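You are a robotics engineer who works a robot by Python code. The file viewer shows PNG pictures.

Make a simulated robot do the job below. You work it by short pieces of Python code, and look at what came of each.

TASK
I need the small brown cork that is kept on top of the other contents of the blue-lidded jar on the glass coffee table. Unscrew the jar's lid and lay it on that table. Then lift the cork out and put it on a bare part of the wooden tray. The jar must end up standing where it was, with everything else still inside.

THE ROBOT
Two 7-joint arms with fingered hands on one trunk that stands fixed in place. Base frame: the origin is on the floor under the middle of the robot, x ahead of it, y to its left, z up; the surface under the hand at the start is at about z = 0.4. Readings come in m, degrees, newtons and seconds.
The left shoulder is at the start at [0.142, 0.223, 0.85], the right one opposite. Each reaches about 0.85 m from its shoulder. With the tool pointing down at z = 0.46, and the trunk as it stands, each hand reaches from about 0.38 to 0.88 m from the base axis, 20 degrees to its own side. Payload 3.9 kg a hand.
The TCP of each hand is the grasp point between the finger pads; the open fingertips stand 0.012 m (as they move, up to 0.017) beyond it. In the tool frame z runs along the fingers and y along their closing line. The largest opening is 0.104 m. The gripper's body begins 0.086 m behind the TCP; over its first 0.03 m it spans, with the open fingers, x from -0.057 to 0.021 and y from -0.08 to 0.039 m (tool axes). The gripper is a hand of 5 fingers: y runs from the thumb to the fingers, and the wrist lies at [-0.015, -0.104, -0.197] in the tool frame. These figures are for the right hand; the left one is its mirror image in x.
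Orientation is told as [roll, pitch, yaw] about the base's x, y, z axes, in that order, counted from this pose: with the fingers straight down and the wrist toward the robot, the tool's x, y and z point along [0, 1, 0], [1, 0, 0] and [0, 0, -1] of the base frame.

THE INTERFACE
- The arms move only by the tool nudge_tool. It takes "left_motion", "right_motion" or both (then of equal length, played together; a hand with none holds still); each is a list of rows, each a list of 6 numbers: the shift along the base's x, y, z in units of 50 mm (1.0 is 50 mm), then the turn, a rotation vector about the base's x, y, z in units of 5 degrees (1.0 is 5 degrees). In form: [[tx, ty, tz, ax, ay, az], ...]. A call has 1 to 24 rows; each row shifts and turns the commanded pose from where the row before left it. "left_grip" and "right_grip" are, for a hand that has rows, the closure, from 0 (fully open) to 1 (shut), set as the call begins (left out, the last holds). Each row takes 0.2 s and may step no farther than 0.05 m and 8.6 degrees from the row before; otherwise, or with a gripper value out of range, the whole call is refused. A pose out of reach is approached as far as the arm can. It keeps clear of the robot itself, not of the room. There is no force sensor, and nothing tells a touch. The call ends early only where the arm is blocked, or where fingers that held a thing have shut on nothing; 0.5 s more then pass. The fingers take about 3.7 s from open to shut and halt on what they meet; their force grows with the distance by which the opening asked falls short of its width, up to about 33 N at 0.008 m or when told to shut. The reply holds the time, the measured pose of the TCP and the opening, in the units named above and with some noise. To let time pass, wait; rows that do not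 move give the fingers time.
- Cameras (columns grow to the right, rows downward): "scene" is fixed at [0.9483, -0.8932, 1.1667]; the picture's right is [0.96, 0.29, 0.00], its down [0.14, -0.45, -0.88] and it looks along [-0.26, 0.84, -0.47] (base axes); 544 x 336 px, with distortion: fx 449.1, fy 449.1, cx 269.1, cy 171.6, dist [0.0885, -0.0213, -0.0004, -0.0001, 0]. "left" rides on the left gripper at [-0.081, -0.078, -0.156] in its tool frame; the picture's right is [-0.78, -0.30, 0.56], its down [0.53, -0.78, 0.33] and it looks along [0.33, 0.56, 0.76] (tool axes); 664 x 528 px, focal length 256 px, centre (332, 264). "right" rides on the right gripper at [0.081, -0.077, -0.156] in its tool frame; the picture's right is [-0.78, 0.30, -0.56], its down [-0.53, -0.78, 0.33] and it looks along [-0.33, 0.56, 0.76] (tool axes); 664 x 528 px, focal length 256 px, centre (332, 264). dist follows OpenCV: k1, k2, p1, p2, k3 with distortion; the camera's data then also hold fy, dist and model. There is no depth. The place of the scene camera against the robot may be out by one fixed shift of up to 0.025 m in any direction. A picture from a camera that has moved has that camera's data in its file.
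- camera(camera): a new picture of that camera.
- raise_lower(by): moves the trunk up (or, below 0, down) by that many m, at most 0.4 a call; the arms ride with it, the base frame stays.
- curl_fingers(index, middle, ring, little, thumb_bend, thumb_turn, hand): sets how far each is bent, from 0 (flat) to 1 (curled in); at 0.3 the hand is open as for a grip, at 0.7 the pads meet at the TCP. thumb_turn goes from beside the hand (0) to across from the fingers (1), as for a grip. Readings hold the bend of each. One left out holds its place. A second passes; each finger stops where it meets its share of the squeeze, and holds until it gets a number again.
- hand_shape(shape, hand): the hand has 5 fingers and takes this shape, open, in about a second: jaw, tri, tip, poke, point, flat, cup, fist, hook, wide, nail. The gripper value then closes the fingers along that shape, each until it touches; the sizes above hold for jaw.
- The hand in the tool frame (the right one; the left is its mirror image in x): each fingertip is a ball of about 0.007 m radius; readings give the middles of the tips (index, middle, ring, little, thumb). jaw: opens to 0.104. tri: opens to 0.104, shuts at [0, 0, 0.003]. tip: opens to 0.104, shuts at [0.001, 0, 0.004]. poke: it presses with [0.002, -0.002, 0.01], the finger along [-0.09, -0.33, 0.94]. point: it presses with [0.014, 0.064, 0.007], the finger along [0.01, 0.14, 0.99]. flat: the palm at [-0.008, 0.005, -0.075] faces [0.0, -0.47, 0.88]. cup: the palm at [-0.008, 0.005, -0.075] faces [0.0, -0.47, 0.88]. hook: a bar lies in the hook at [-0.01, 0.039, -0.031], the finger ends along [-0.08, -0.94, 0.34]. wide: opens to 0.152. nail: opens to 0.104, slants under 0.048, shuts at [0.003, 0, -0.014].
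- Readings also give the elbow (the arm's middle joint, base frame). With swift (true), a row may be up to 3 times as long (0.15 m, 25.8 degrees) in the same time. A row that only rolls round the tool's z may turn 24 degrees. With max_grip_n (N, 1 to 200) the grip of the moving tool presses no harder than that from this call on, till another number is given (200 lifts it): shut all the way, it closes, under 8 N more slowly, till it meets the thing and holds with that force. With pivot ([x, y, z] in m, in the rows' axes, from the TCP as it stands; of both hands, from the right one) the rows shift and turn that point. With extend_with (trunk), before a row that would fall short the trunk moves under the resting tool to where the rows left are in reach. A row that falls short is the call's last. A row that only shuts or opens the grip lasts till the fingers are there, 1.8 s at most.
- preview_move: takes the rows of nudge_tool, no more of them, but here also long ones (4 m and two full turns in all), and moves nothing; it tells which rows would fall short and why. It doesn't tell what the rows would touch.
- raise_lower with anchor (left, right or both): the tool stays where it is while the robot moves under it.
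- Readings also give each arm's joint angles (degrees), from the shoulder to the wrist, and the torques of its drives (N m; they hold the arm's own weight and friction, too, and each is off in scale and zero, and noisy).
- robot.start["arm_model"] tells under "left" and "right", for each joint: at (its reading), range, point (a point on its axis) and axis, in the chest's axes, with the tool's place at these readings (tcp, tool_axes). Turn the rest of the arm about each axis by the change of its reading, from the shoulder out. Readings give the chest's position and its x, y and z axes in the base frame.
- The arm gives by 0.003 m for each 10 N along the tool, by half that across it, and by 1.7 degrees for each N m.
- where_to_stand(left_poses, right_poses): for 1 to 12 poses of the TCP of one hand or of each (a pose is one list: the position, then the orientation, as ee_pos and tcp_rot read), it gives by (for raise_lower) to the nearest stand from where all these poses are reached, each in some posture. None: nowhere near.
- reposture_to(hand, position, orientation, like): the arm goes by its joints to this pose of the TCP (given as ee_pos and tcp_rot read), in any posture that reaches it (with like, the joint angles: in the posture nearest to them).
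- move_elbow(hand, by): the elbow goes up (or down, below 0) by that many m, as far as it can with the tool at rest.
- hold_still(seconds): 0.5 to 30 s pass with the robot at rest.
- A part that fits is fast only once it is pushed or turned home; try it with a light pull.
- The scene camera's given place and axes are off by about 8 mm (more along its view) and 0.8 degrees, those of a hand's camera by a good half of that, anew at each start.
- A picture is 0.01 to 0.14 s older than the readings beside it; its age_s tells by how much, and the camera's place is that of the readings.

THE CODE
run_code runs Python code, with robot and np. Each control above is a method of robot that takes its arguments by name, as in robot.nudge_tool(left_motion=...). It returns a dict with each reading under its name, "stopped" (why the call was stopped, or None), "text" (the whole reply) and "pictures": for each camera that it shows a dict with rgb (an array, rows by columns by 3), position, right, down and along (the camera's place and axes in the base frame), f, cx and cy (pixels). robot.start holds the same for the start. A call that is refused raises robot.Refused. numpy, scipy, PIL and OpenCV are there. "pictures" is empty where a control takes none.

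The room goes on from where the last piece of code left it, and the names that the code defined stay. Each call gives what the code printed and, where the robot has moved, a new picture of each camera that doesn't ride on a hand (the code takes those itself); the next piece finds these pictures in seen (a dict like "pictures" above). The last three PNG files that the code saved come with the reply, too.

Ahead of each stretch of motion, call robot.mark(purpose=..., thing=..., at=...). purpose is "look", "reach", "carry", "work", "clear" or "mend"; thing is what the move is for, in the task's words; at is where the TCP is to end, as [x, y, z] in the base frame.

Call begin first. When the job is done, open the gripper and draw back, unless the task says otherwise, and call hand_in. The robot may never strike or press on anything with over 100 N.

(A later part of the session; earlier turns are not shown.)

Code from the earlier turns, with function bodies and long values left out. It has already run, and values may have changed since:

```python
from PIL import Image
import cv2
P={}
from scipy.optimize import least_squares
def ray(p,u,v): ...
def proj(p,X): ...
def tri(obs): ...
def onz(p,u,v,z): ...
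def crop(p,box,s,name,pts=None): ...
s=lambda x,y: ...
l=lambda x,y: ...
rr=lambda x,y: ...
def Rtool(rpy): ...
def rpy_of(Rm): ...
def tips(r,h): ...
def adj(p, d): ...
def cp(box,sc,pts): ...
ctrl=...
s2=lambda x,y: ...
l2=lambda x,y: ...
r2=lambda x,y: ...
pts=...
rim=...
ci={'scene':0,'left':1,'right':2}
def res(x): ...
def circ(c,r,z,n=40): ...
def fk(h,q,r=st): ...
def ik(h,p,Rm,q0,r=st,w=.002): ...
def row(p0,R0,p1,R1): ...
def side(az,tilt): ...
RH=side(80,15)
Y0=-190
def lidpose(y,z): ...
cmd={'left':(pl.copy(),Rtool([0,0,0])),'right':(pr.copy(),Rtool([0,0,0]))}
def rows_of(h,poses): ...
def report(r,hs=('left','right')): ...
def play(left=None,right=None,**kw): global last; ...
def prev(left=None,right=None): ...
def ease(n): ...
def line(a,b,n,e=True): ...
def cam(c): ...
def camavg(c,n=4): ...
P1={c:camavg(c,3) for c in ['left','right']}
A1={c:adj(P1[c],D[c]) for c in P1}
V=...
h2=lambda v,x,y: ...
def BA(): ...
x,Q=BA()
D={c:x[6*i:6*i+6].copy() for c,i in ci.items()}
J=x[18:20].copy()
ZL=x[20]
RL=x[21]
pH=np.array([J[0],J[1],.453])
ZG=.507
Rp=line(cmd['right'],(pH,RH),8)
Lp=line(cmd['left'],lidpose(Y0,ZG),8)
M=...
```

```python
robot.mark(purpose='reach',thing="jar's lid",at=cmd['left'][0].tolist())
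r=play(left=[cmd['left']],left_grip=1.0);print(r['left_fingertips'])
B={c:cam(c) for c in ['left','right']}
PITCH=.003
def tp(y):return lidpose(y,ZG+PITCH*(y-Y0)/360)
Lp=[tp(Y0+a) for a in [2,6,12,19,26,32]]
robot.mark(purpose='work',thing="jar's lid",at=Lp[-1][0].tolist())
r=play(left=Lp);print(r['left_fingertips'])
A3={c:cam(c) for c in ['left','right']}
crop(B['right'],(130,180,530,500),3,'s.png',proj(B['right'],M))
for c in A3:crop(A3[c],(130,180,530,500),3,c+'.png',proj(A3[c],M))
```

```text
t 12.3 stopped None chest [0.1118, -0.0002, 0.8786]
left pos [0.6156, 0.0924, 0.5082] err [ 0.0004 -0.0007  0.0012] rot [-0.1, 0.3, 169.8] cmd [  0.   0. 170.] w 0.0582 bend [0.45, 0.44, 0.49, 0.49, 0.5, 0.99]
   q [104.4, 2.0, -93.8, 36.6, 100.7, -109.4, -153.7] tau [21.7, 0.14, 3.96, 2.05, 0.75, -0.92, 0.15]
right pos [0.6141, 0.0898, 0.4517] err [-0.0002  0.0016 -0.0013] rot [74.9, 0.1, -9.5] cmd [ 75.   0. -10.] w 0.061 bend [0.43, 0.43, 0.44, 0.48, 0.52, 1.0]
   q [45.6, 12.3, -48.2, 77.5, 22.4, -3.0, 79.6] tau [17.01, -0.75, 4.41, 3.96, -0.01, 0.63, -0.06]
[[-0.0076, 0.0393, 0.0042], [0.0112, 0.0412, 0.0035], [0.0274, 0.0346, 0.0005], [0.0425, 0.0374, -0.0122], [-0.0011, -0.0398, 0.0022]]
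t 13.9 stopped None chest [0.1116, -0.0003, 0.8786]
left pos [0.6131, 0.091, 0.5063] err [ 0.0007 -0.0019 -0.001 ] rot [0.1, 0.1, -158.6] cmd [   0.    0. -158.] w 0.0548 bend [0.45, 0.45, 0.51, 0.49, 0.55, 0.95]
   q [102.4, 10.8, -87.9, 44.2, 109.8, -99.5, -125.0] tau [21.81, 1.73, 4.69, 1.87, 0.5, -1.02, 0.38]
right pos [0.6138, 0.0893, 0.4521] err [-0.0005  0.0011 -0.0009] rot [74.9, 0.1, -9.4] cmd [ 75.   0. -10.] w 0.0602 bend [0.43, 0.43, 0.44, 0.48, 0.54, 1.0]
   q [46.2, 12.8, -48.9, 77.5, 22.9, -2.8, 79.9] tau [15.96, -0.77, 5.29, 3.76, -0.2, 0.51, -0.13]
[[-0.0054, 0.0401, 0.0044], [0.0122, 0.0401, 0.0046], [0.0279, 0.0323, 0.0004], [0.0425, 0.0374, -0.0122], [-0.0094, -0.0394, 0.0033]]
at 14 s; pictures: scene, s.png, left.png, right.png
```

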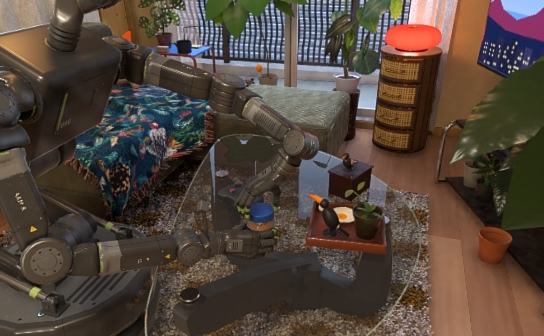

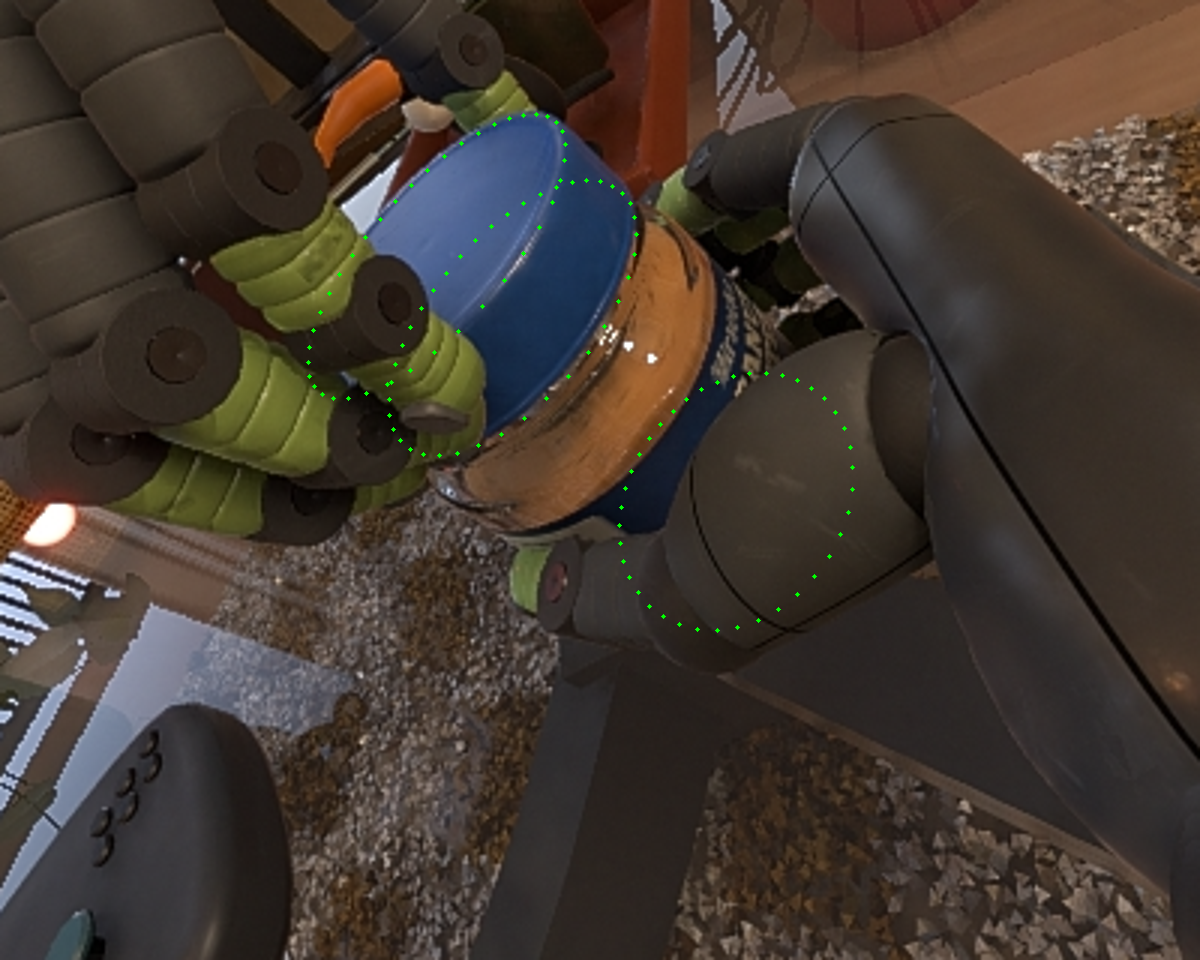

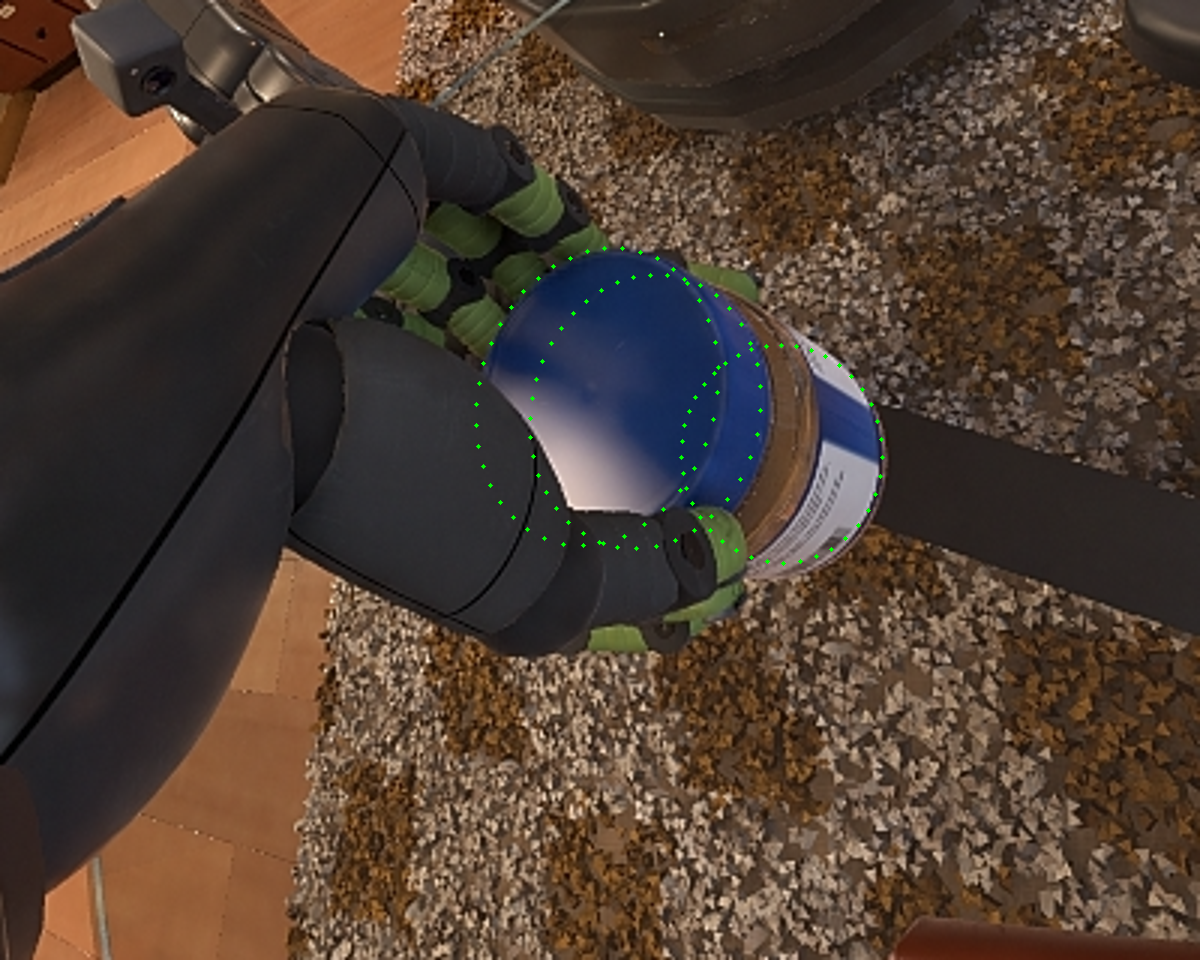

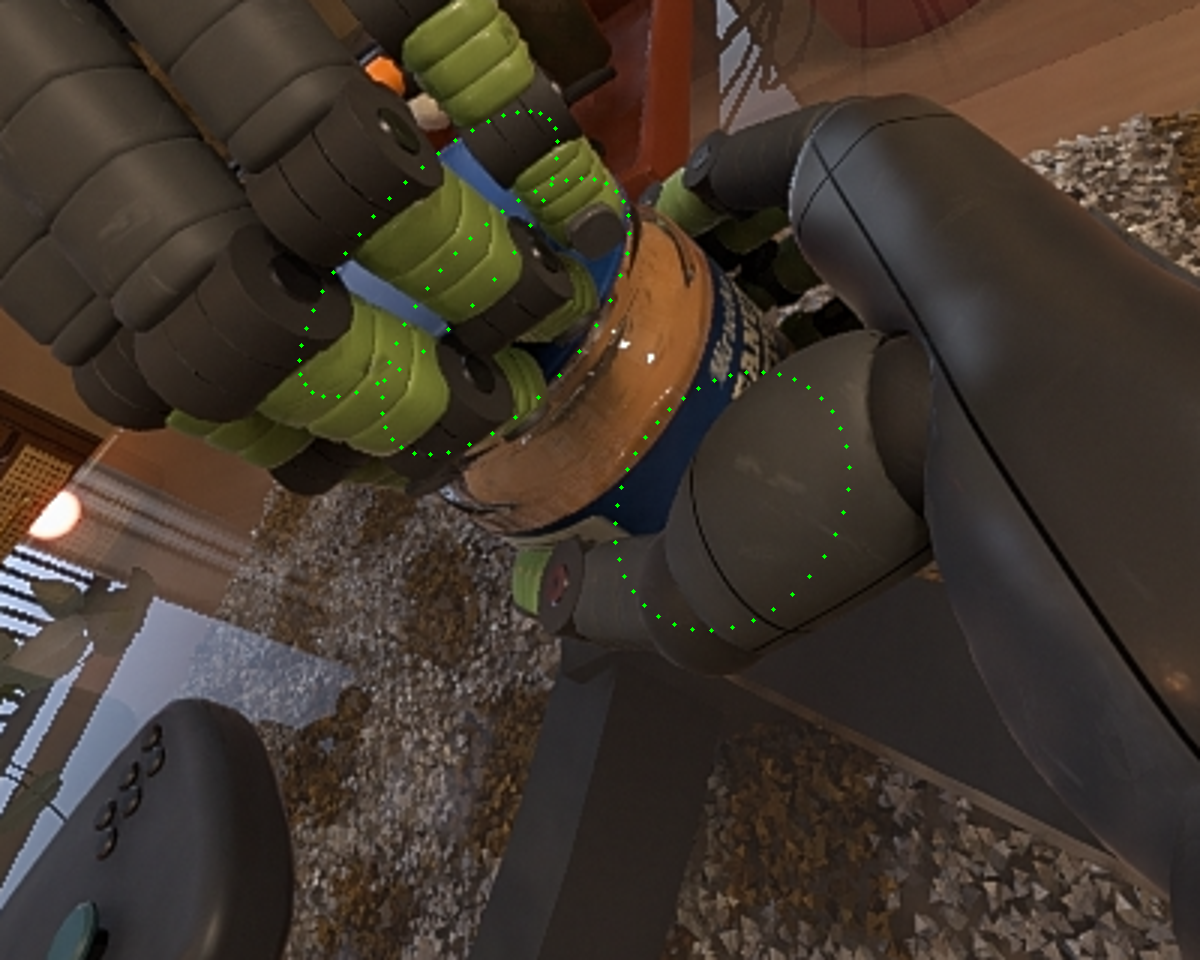

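```python
ys=-158+np.cumsum([4]+[8.4]*18+[4]);Lp=[tp(y) for y in ys]
if prev(Lp):
    robot.mark(purpose='work',thing="jar's lid",at=Lp[-1][0].tolist())
    r=play(left=Lp);print(r['left_fingertips'],ys[-1])
    A3={c:cam(c) for c in ['left','right']}
    for c in A3:crop(A3[c],(190,190,450,410),4,c+'.png',proj(A3[c],M))
```

```text
every row is in reach
left fingertips at the last pose, as now bent (base frame): [[0.654, 0.079, 0.505], [0.653, 0.097, 0.505], [0.646, 0.112, 0.509], [0.65, 0.126, 0.521], [0.575, 0.073, 0.506]]
t 18.4 stopped None chest [0.1104, 0.0007, 0.8784]
left pos [0.6116, 0.0828, 0.5095] err [-0.0028 -0.0004  0.0009] rot [-0.1, 0.1, 1.3] cmd [0.  0.  1.2] w 0.0548 bend [0.45, 0.43, 0.48, 0.49, 0.55, 1.0]
   q [93.8, 31.9, -87.9, 105.5, 30.3, -77.3, 81.3] tau [18.28, 1.91, 5.87, 2.46, -0.95, -0.31, -0.09]
right pos [0.6145, 0.0899, 0.4515] err [ 0.0002  0.0017 -0.0015] rot [74.8, 0.0, -9.7] cmd [ 75.   0. -10.] w 0.0601 bend [0.43, 0.43, 0.44, 0.48, 0.54, 0.99]
   q [45.8, 12.4, -48.4, 77.4, 22.4, -2.9, 79.6] tau [15.95, -1.08, 3.73, 4.41, 0.1, 0.74, -0.02]
[[-0.0077, 0.0386, 0.0034], [0.0111, 0.0414, 0.0049], [0.0274, 0.0356, -0.0003], [0.0425, 0.0374, -0.0122], [-0.0003, -0.0392, 0.0032]] 1.2000000000000455
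at 18 s; pictures: scene, left.png, right.png
```

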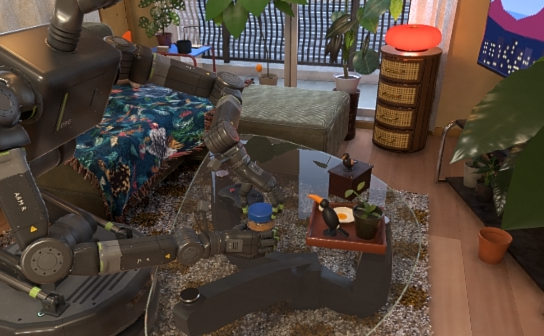

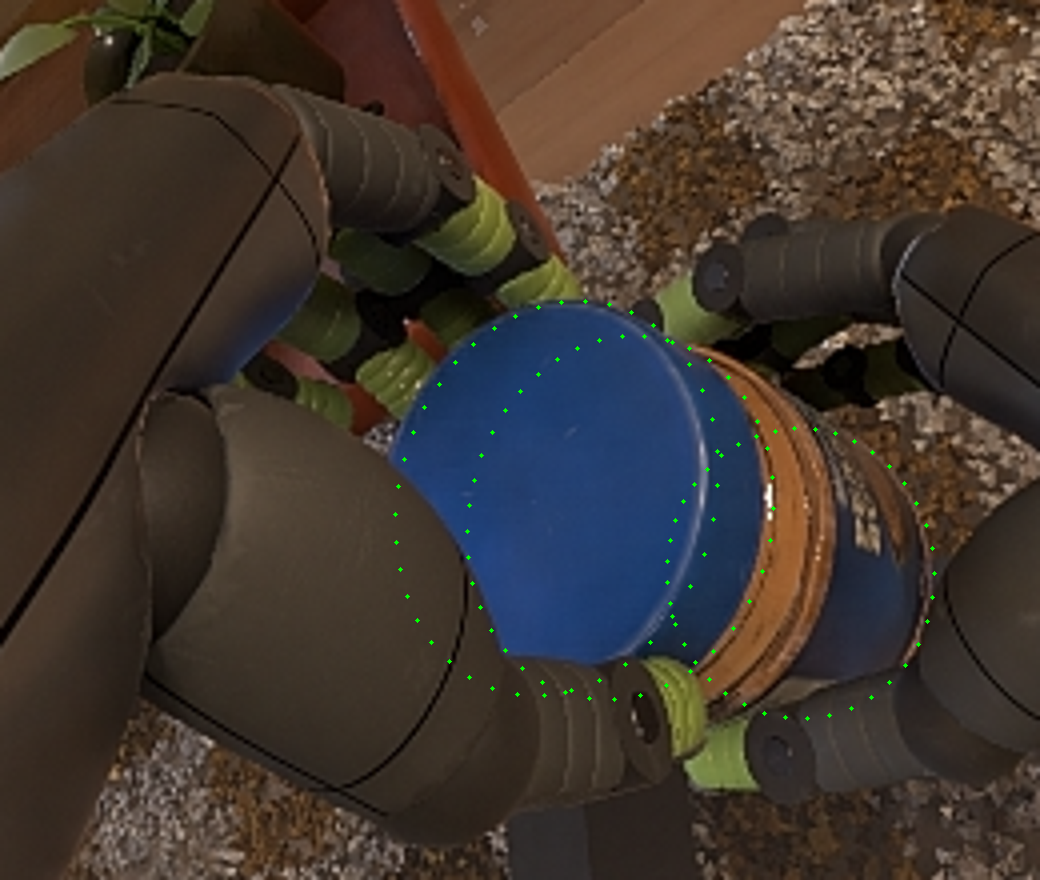

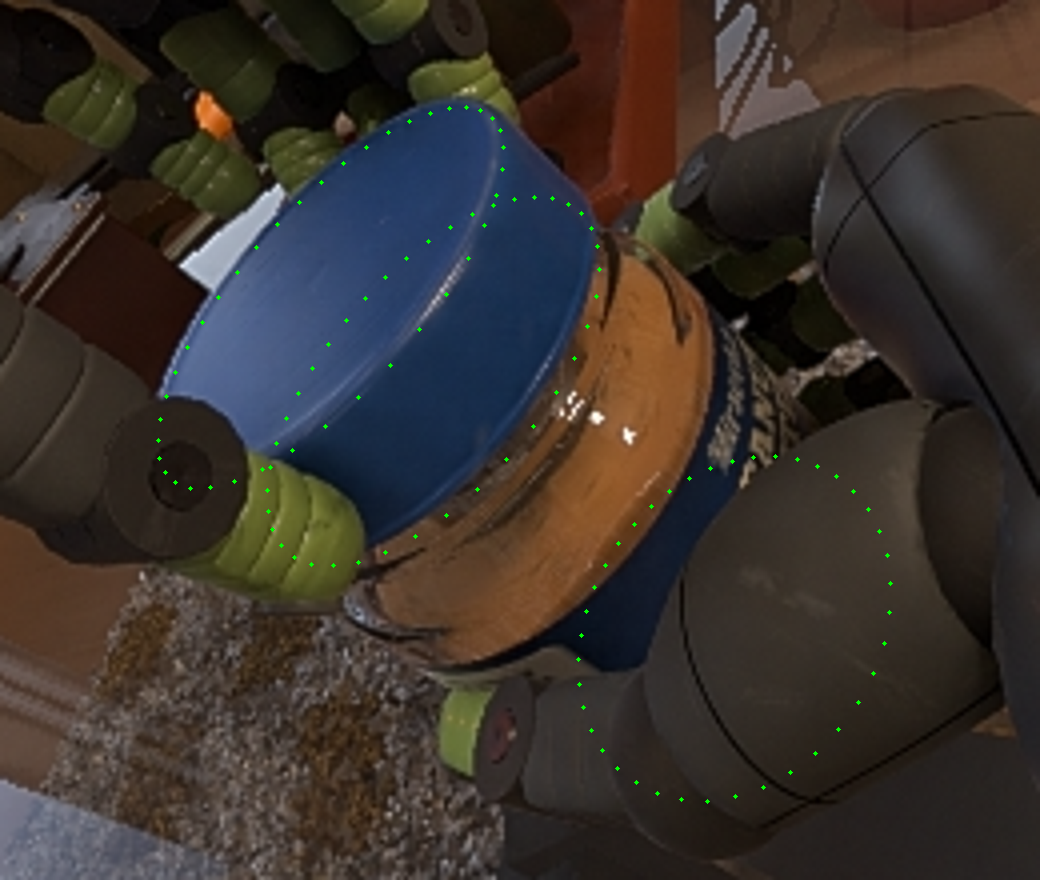

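```python
ys=1.2+np.cumsum([4]+[8.4]*13+[5.6]);Lp=[tp(y) for y in ys]
Lp+=[(Lp[-1][0]+[0,0,d],Lp[-1][1]) for d in (.002,.0045)]
if prev(Lp):
    robot.mark(purpose='work',thing="jar's lid",at=Lp[-1][0].tolist())
    r=play(left=Lp);print(r['left_fingertips'],ys[-1])
    A3={c:cam(c) for c in ['left','right']}
    for c in A3:crop(A3[c],(190,190,450,410),4,c+'.png',proj(A3[c],M))
    crop(cam('scene'),(170,120,340,290),6,'s.png')
```

```text
every row is in reach
left fingertips at the last pose, as now bent (base frame): [[0.604, 0.128, 0.511], [0.587, 0.121, 0.511], [0.576, 0.108, 0.515], [0.563, 0.101, 0.527], [0.637, 0.056, 0.512]]
t 22.2 stopped None chest [0.1111, 0.0005, 0.8778]
left pos [0.6191, 0.0909, 0.5159] err [0.0005 0.0002 0.0018] rot [0.0, -0.1, 120.1] cmd [  0.   0. 120.] w 0.055 bend [0.45, 0.44, 0.48, 0.49, 0.55, 0.99]
   q [104.8, 2.3, -94.9, 53.9, 77.2, -114.5, 172.6] tau [21.86, -0.1, 4.53, 1.68, -0.03, -0.56, -0.04]
right pos [0.6143, 0.0899, 0.4515] err [ 0.      0.0017 -0.0015] rot [74.9, 0.1, -9.7] cmd [ 75.   0. -10.] w 0.0601 bend [0.43, 0.43, 0.44, 0.48, 0.54, 0.99]
   q [45.6, 12.3, -48.0, 77.7, 22.3, -3.2, 79.5] tau [16.61, -0.47, 4.46, 4.04, 0.01, 0.7, -0.04]
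[[-0.0061, 0.0389, 0.0038], [0.01, 0.0415, 0.004], [0.0274, 0.0356, -0.0003], [0.0425, 0.0374, -0.0122], [0.0004, -0.0398, 0.0039]] 120.00000000000003
at 22 s; pictures: scene, left.png, right.png, s.png
```

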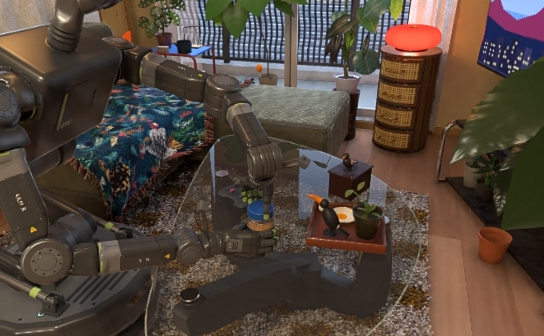

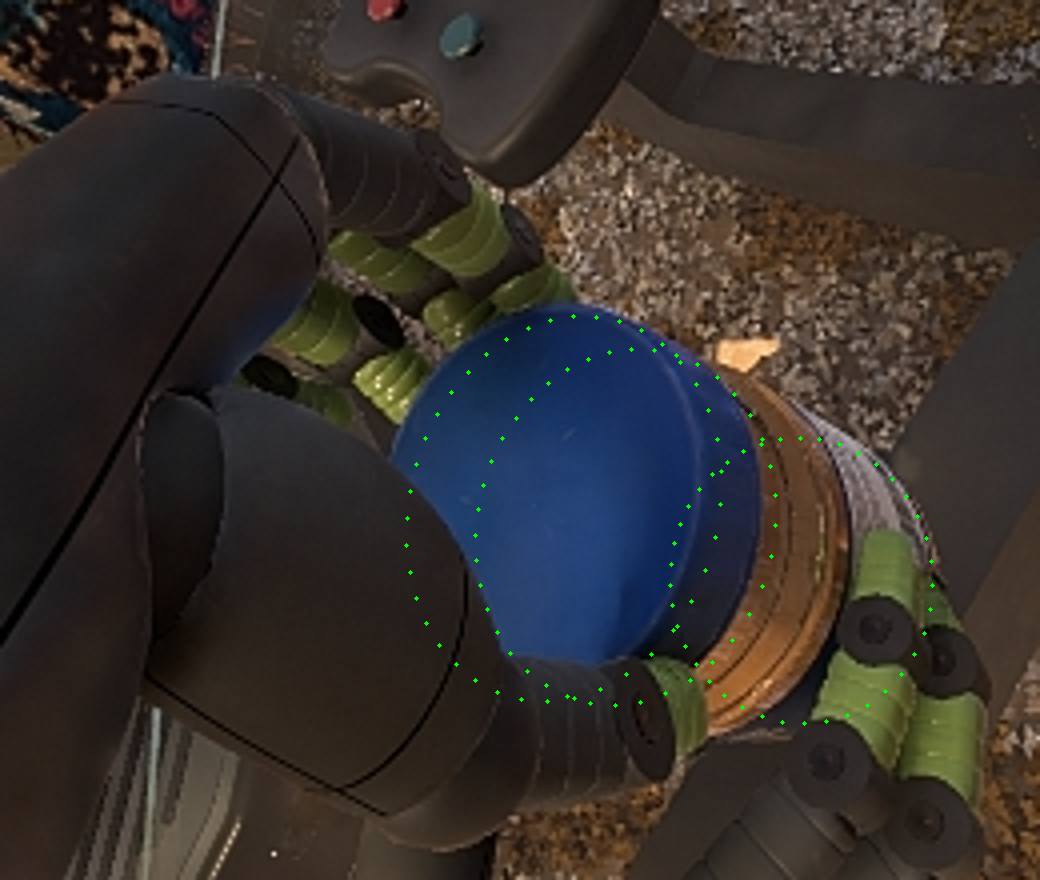

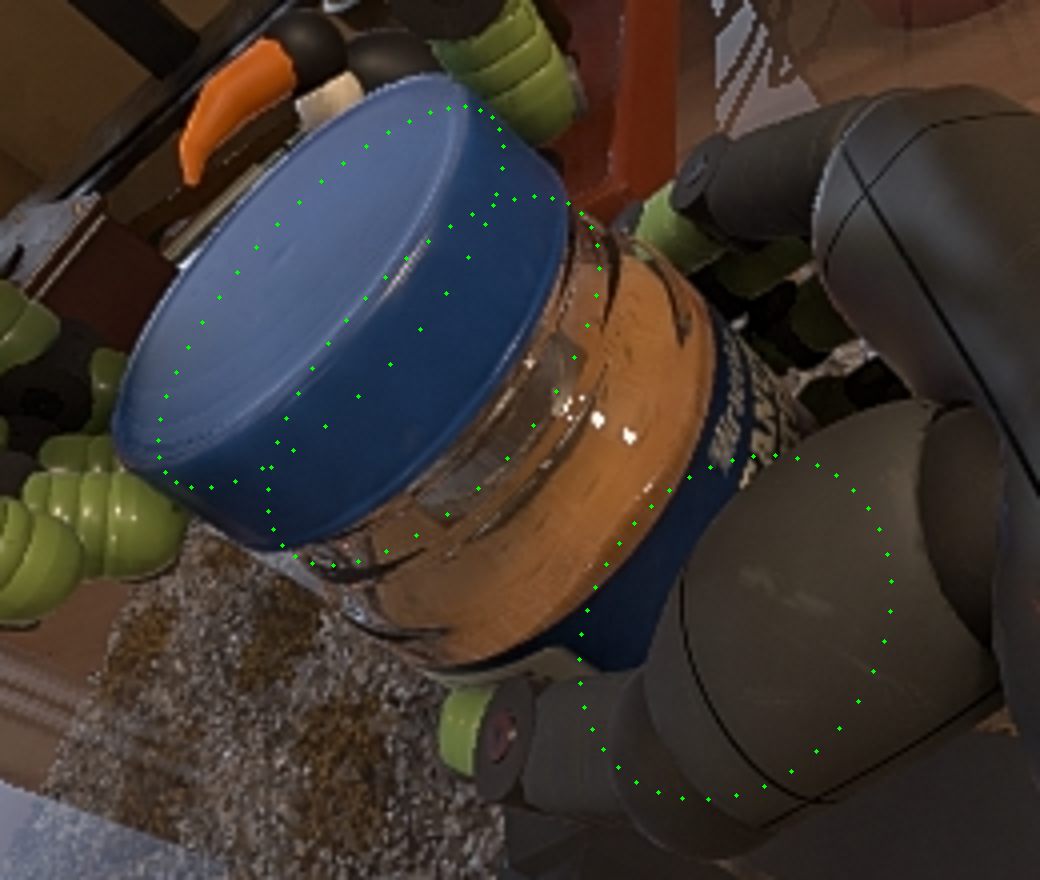

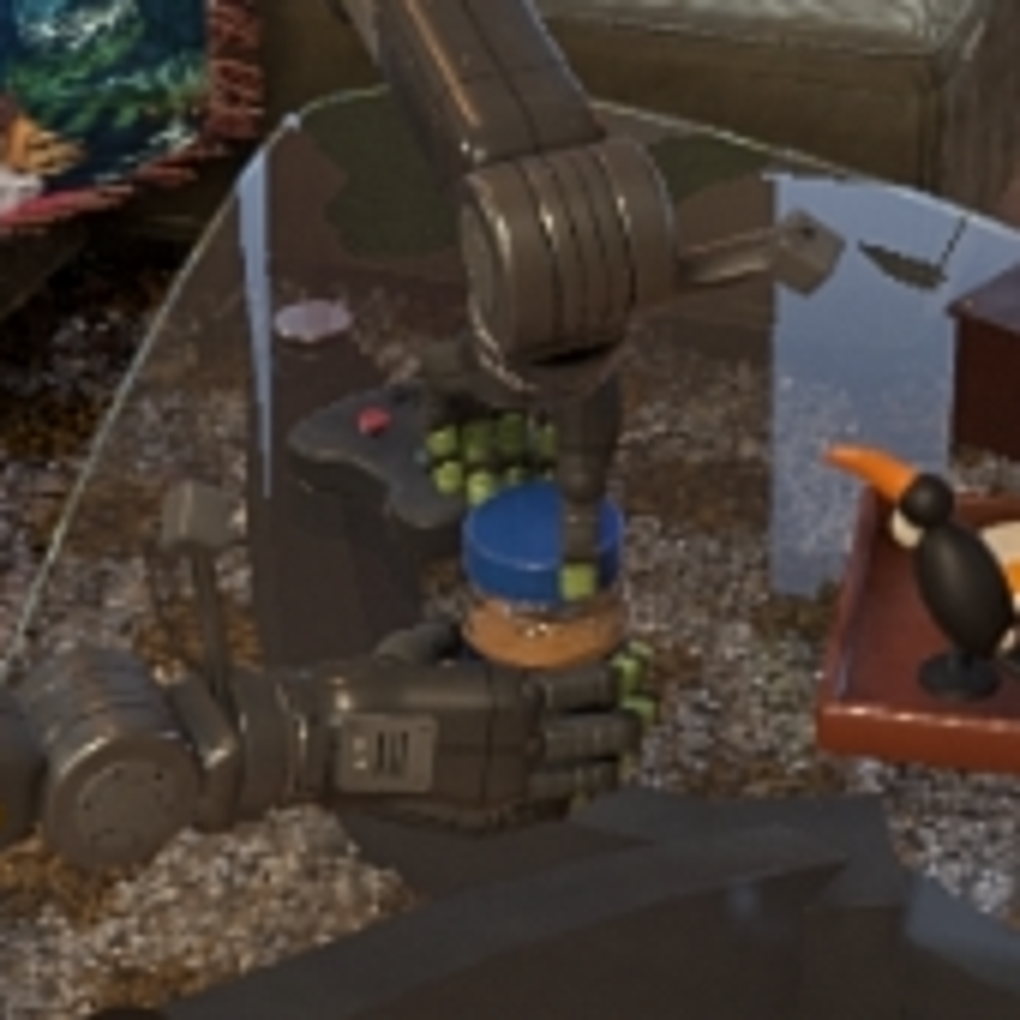

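```python
print('controller',[onz(Q['left'],u/2,v/2,.425)[:2] for u,v in [(905,675),(960,660),(1045,690),(1055,850),(905,830),(895,750)]])
p0=cmd['left'][0].copy()
LID=np.array([.625,.225])
def bez(ps,u):
    ps=[np.array(p,float) for p in ps]
    while len(ps)>1:ps=[a+(b-a)*u for a,b in zip(ps,ps[1:])]
    return ps[0]
Lp=[(p0+[0,0,d],Rtool([0,0,120])) for d in (.004,.011,.02)]
e=np.array([LID[0],LID[1],.52]);a=p0+[0,0,.02]
n=14
for u,v in zip(np.sin(np.arange(1,n+1)/n*np.pi/2)*.5+.5*ease(n),ease(n)):
    Lp.append((bez([a,a+[0,0,.05],e+[0,0,.06],e],u),Rtool([0,0,120-75*v])))
print(np.array([p for p,_ in Lp]))
if prev(Lp):
    robot.mark(purpose='carry',thing="jar's lid",at=[LID[0],LID[1],.417])
    r=play(left=Lp)
    P4={c:camavg(c,3) for c in ['left','right','scene']};A4={c:adj(P4[c],D[c]) for c in P4}
    crop(A4['left'],(0,0,664,528),2,'left.png');crop(A4['right'],(190,190,450,410),4,'right.png');crop(A4['scene'],(200,150,320,270),8,'s.png')
```

```text
controller [array([0.5473, 0.305 ]), array([0.5395, 0.2596]), array([0.495 , 0.2201]), array([0.4017, 0.2778]), array([0.4421, 0.368 ]), array([0.4971, 0.3443])]
[[0.6186 0.0907 0.5181]
 [0.6186 0.0907 0.5251]
 [0.6186 0.0907 0.5341]
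 [0.6187 0.0923 0.5429]
 [0.619  0.0978 0.5518]
 [0.6194 0.1079 0.5595]
 [0.6201 0.1225 0.5652]
 [0.621  0.1403 0.5682]
 [0.6219 0.1596 0.5682]
 [0.6228 0.1784 0.5651]
 [0.6236 0.195  0.5594]
 [0.6242 0.208  0.5518]
 [0.6246 0.217  0.5431]
 [0.6249 0.2221 0.5344]
 [0.625  0.2244 0.527 ]
 [0.625  0.225  0.5219]
 [0.625  0.225  0.52  ]]
every row is in reach
left fingertips at the last pose, as now bent (base frame): [[0.655, 0.248, 0.517], [0.646, 0.26, 0.517], [0.631, 0.269, 0.521], [0.621, 0.28, 0.533], [0.596, 0.196, 0.518]]
t 26.7 stopped None chest [0.1118, 0.0006, 0.8773]
left pos [0.6249, 0.2242, 0.5204] err [-0.0001 -0.0008  0.0004] rot [0.1, 0.1, 45.0] cmd [ 0.  0. 45.] w 0.0548 bend [0.45, 0.44, 0.48, 0.49, 0.55, 1.0]
   q [119.4, 36.6, -117.2, 103.3, 50.2, -82.0, 123.2] tau [18.68, 0.13, 6.03, 1.13, -0.57, -0.3, -0.05]
right pos [0.6145, 0.0897, 0.4515] err [ 0.0002  0.0015 -0.0015] rot [74.8, 0.0, -9.7] cmd [ 75.   0. -10.] w 0.0601 bend [0.43, 0.43, 0.44, 0.48, 0.54, 0.99]
   q [45.6, 12.3, -48.0, 77.8, 22.3, -3.3, 79.5] tau [16.46, -2.2, 3.81, 4.37, -0.04, 0.89, -0.07]
at 27 s; pictures: scene, left.png, right.png, s.png
```

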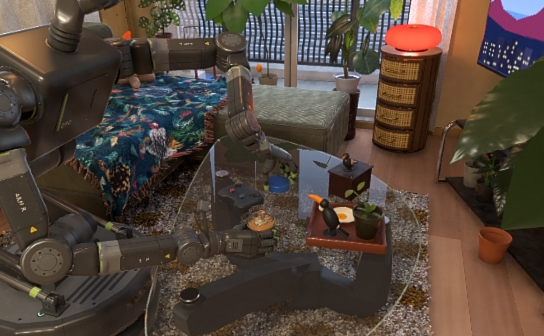

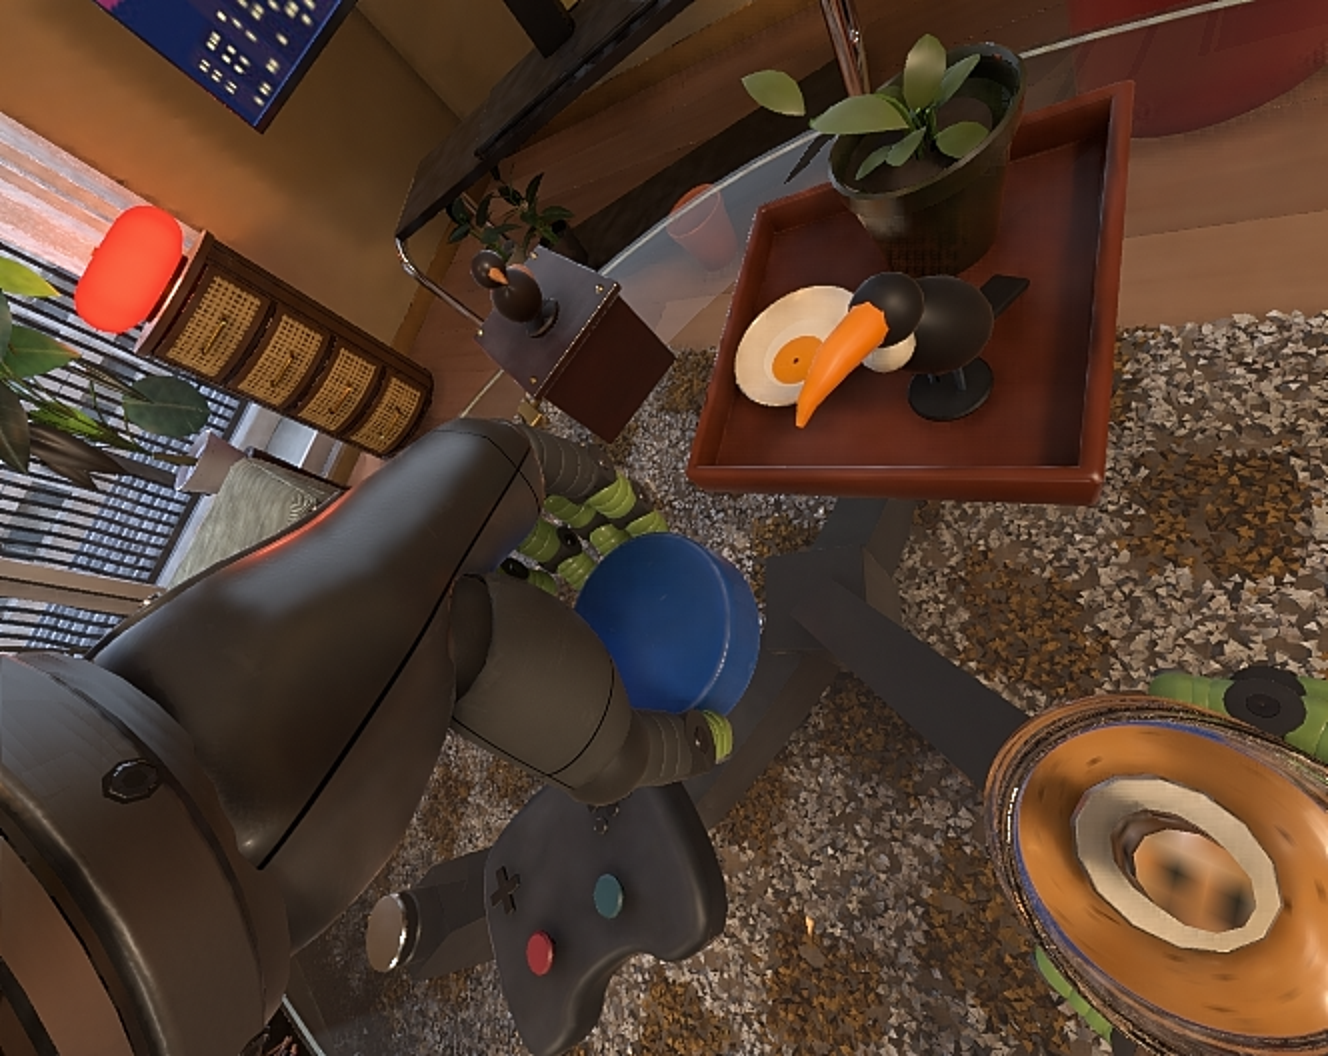

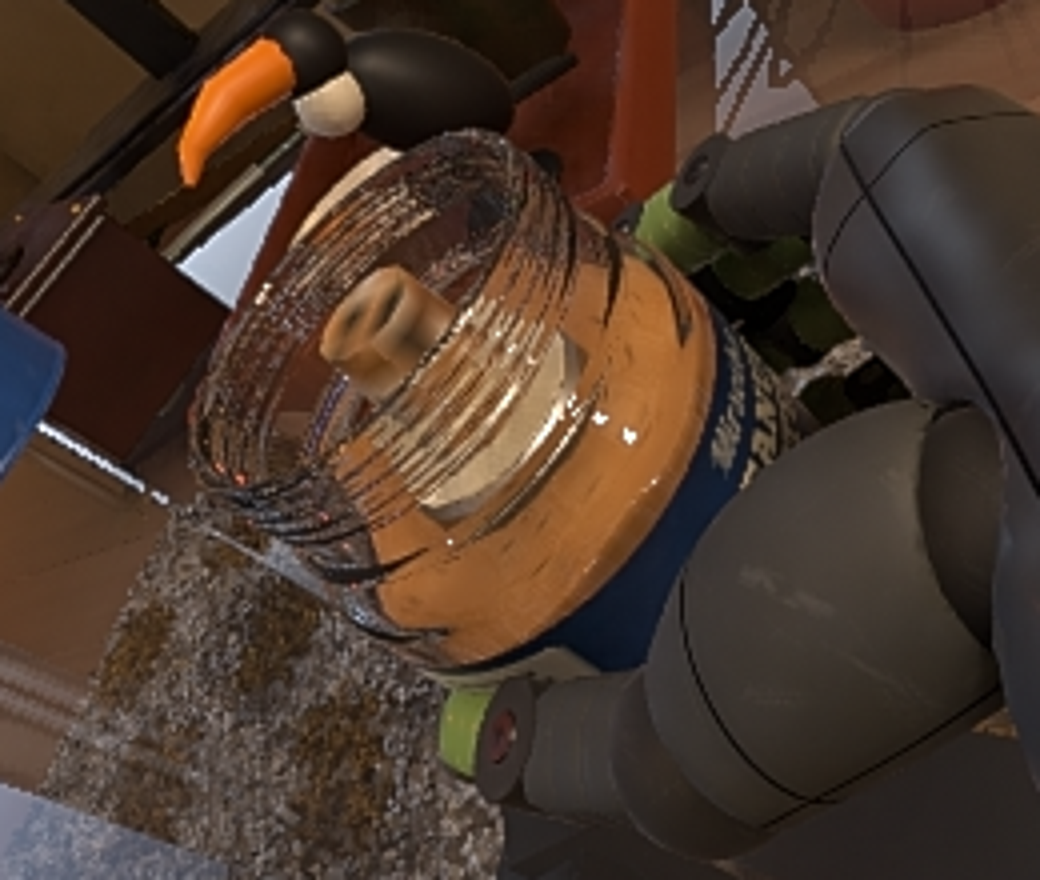

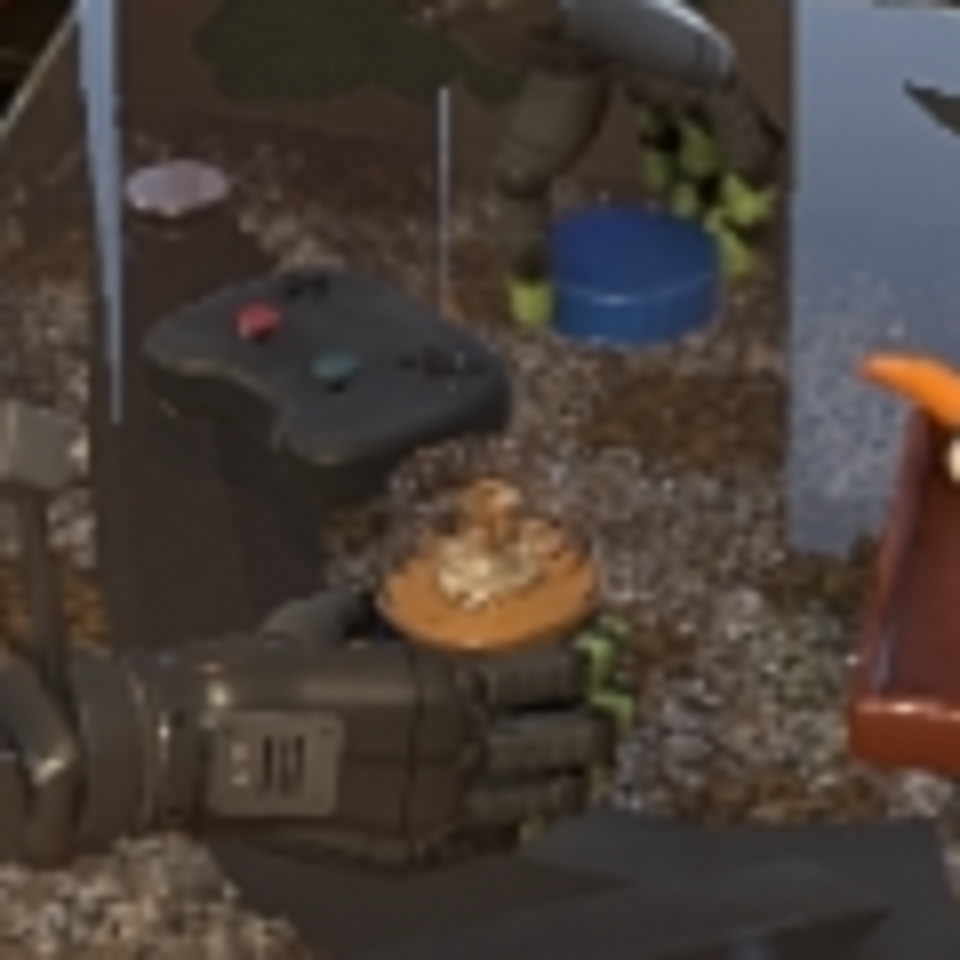

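```python
l4=lambda x,y:(A4['left'],x/2-.5,y/2-.5)
r4=lambda x,y:(A4['right'],190+x/4-.5,190+y/4-.5)
s4=lambda x,y:(A4['scene'],200+x/8-.5,150+y/8-.5)
CK,e=tri([l4(1188,879),r4(366,315),s4(490,493)]);print('cork top',CK,e)
print([np.round(np.linalg.norm(onz(*l4(u,v),CK[2])[:2]-CK[:2]),4) for u,v in [(1133,855),(1175,830),(1243,885),(1205,932)]])
print('tNR',tri([l4(1100,478),(Q['l1'],1031/2-.5,872/2-.5),(Q['right'],278/2-.5,432/2-.5)]))
print('beak',tri([l4(800,427),r4(191,186),(Q['l1'],1234/2-.5,687/2-.5)]))
print('hole',tri([l4(796,360),(Q['right'],147/2-.5,275/2-.5),(Q['left'],805/2-.5,458/2-.5),(Q['scene'],190+908/6-.5,130+519/6-.5)]))
print('box bottom',tri([l4(612,441),(Q['scene'],190+833/6-.5,130+385/6-.5),(Q['left'],240+620/5-.5,210+378/5-.5)]))
print('box bottom2',tri([l4(675,358),(Q['scene'],190+965/6-.5,130+424/6-.5),(Q['left'],240+620/5-.5,210+210/5-.5)]))
M2=np.vstack([circ(CK,.0095,CK[2],12),circ(CK,.0095,CK[2]-.025,12),circ(J,.0325,.510),circ(J,.029,.510),circ(J,.021,.48,16)])
crop(A4['left'],(480,335,664,528),5,'left.png',proj(A4['left'],M2));crop(A4['right'],(225,210,385,370),7,'right.png',proj(A4['right'],M2))
crop(Q['r1'],(270,180,350,300),9,'s.png',proj(Q['r1'],[[a,b,z] for a,b in [(.7374,.1182),(.9467,.1417)] for z in (.395,.40,.425)]))
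```

```text
cork top [0.6139 0.0877 0.5058] [array([-1.3, -3.6]), array([-2.2, -1.1]), array([-0.6,  0.5])]
[np.float64(0.0082), np.float64(0.0077), np.float64(0.0083), np.float64(0.0103)]
tNR (array([0.7383, 0.1173, 0.4191]), [array([-1.7,  1.2]), array([-0.6,  1.2]), array([ 0.2, -0.3])])
beak (array([0.7157, 0.2103, 0.5003]), [array([ 0.5, -0.8]), array([-0.1,  0.4]), array([-0.6, -0.5])])
hole (array([0.8084, 0.2782, 0.41  ]), [array([ 0.6, -0.4]), array([0. , 0.2]), array([0.3, 0.5]), array([ 0.3, -0.3])])
box bottom (array([0.7441, 0.4266, 0.3969]), [array([1.7, 1.3]), array([ 0.4, -0.9]), array([-0. ,  0.1])])
box bottom2 (array([0.8203, 0.3885, 0.4038]), [array([ 1., -1.]), array([-0.2, -0.2]), array([-0.1,  0.6])])
at 27 s; pictures: left.png, right.png, s.png
```

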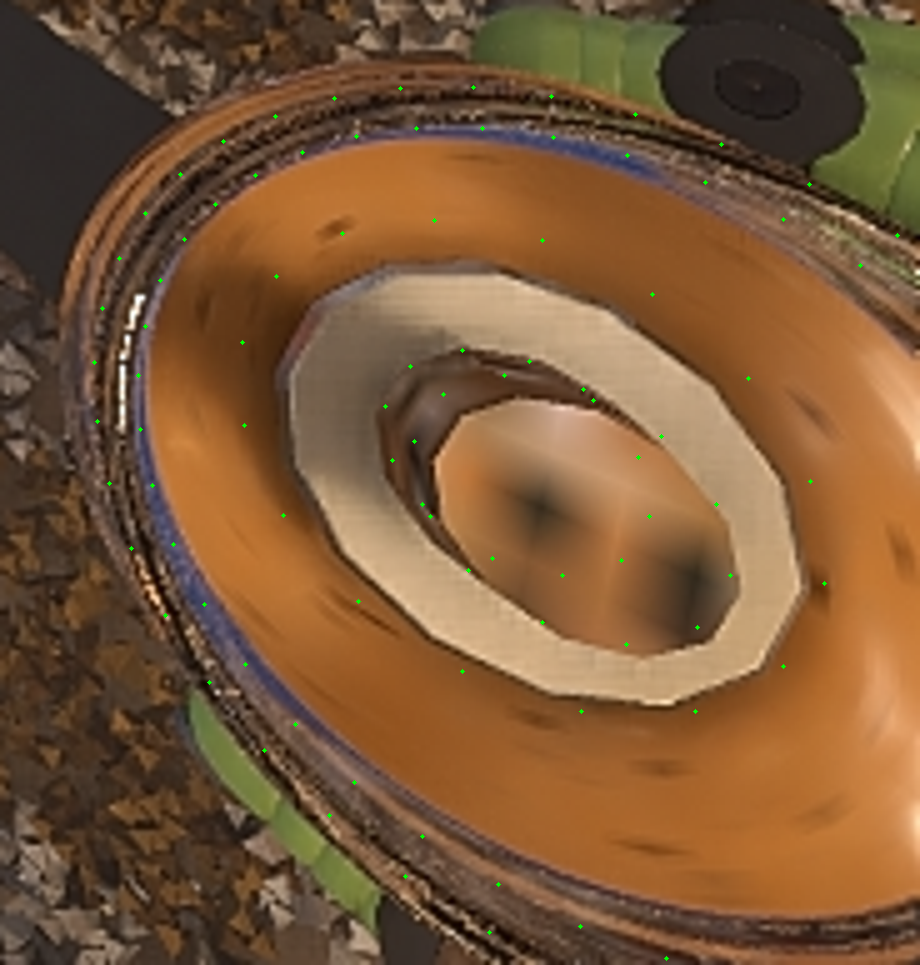

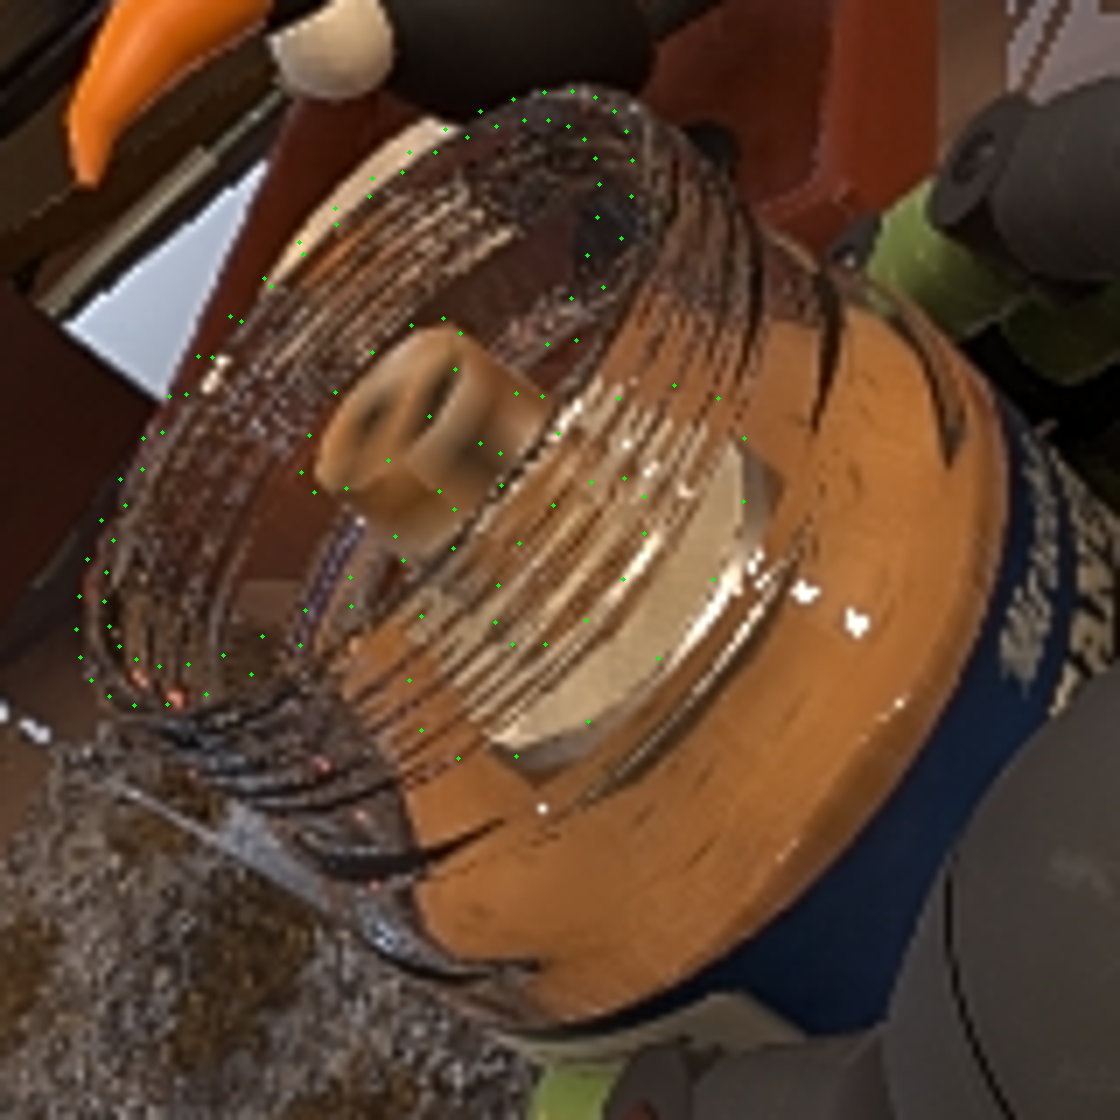

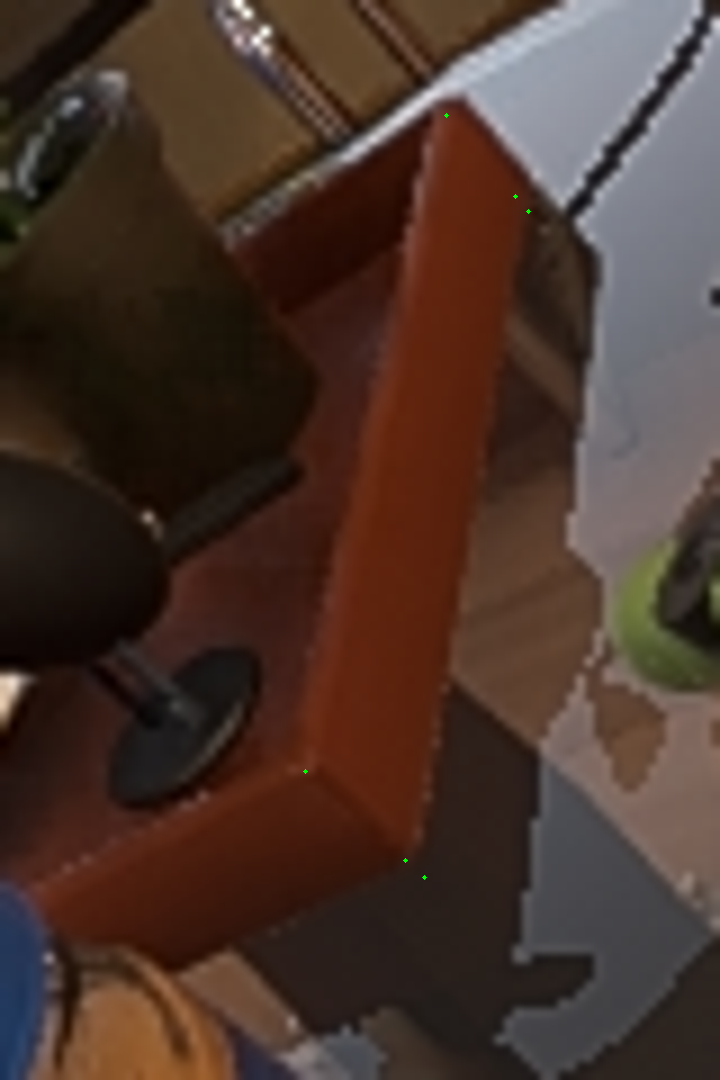

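```python
def ortho(p,x0,x1,y0,y1,z,ppm=3500,name='o.png',pts=None):
    xs=np.arange(x1,x0,-1/ppm);ys=np.arange(y1,y0,-1/ppm)
    G=np.stack(np.broadcast_arrays(xs[:,None],ys[None,:],z),-1)-p['position']
    d=G@p['along'];u=p['cx']+p['f']*(G@p['right'])/d;v=p['cy']+p['f']*(G@p['down'])/d
    a=cv2.remap(p['rgb'],u.astype('f4'),v.astype('f4'),cv2.INTER_CUBIC)
    for xx in np.arange(np.ceil(x0*50)/50,x1,.02):
        cv2.putText(a,'%.2f'%xx,(0,int((x1-xx)*ppm)),0,.5,(0,255,255),1)
        for yy in np.arange(np.ceil(y0*50)/50,y1,.02):
            cv2.circle(a,(int((y1-yy)*ppm),int((x1-xx)*ppm)),2,(0,255,255),-1)
            cv2.putText(a,'%.2f'%yy,(int((y1-yy)*ppm)-15,14),0,.5,(0,255,255),1)
    Image.fromarray(a).save(name)
ortho(A4['left'],.69,.96,.09,.37,.406,name='o.png');ortho(Q['left'],.69,.96,.09,.37,.406,name='o2.png')
Lp=line(cmd['left'],([LID[0],LID[1],.4165],cmd['left'][1]),10)
if prev(Lp):
    r=play(left=Lp);print(r['left_fingertips'])
    P5={c:camavg(c,2) for c in ['left','right']};A5={c:adj(P5[c],D[c]) for c in P5}
    lc=cmd['left'][0]+.005*cmd['left'][1][:,0]
    crop(A5['right'],(150,220,350,400),5,'right.png',proj(A5['right'],np.vstack([circ(lc,RL,.40),circ(lc,RL,.422)])))
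```

```text
every row is in reach
left fingertips at the last pose, as now bent (base frame): [[0.656, 0.248, 0.413], [0.645, 0.261, 0.413], [0.631, 0.269, 0.418], [0.621, 0.28, 0.43], [0.596, 0.196, 0.414]]
t 29.1 stopped None chest [0.1099, 0.0016, 0.8781]
left pos [0.6229, 0.2243, 0.4178] err [-0.0021 -0.0007  0.0013] rot [0.1, 0.1, 45.0] cmd [ 0.  0. 45.] w 0.0548 bend [0.45, 0.44, 0.48, 0.49, 0.55, 1.0]
   q [107.3, 31.2, -120.5, 91.8, 41.7, -74.1, 128.2] tau [18.68, 0.78, 5.08, 1.4, -0.61, -0.28, -0.02]
right pos [0.6145, 0.0897, 0.4515] err [ 0.0002  0.0015 -0.0015] rot [74.8, -0.1, -9.7] cmd [ 75.   0. -10.] w 0.0601 bend [0.43, 0.43, 0.44, 0.48, 0.54, 0.99]
   q [45.6, 12.3, -48.1, 77.4, 22.3, -3.0, 79.5] tau [15.94, -2.85, 3.92, 4.21, 0.01, 0.81, -0.06]
[[-0.0061, 0.039, 0.0036], [0.0106, 0.0409, 0.0044], [0.0274, 0.0356, -0.0003], [0.0425, 0.0374, -0.0122], [0.0004, -0.0398, 0.0039]]
at 29 s; pictures: scene, o.png, o2.png, right.png
```

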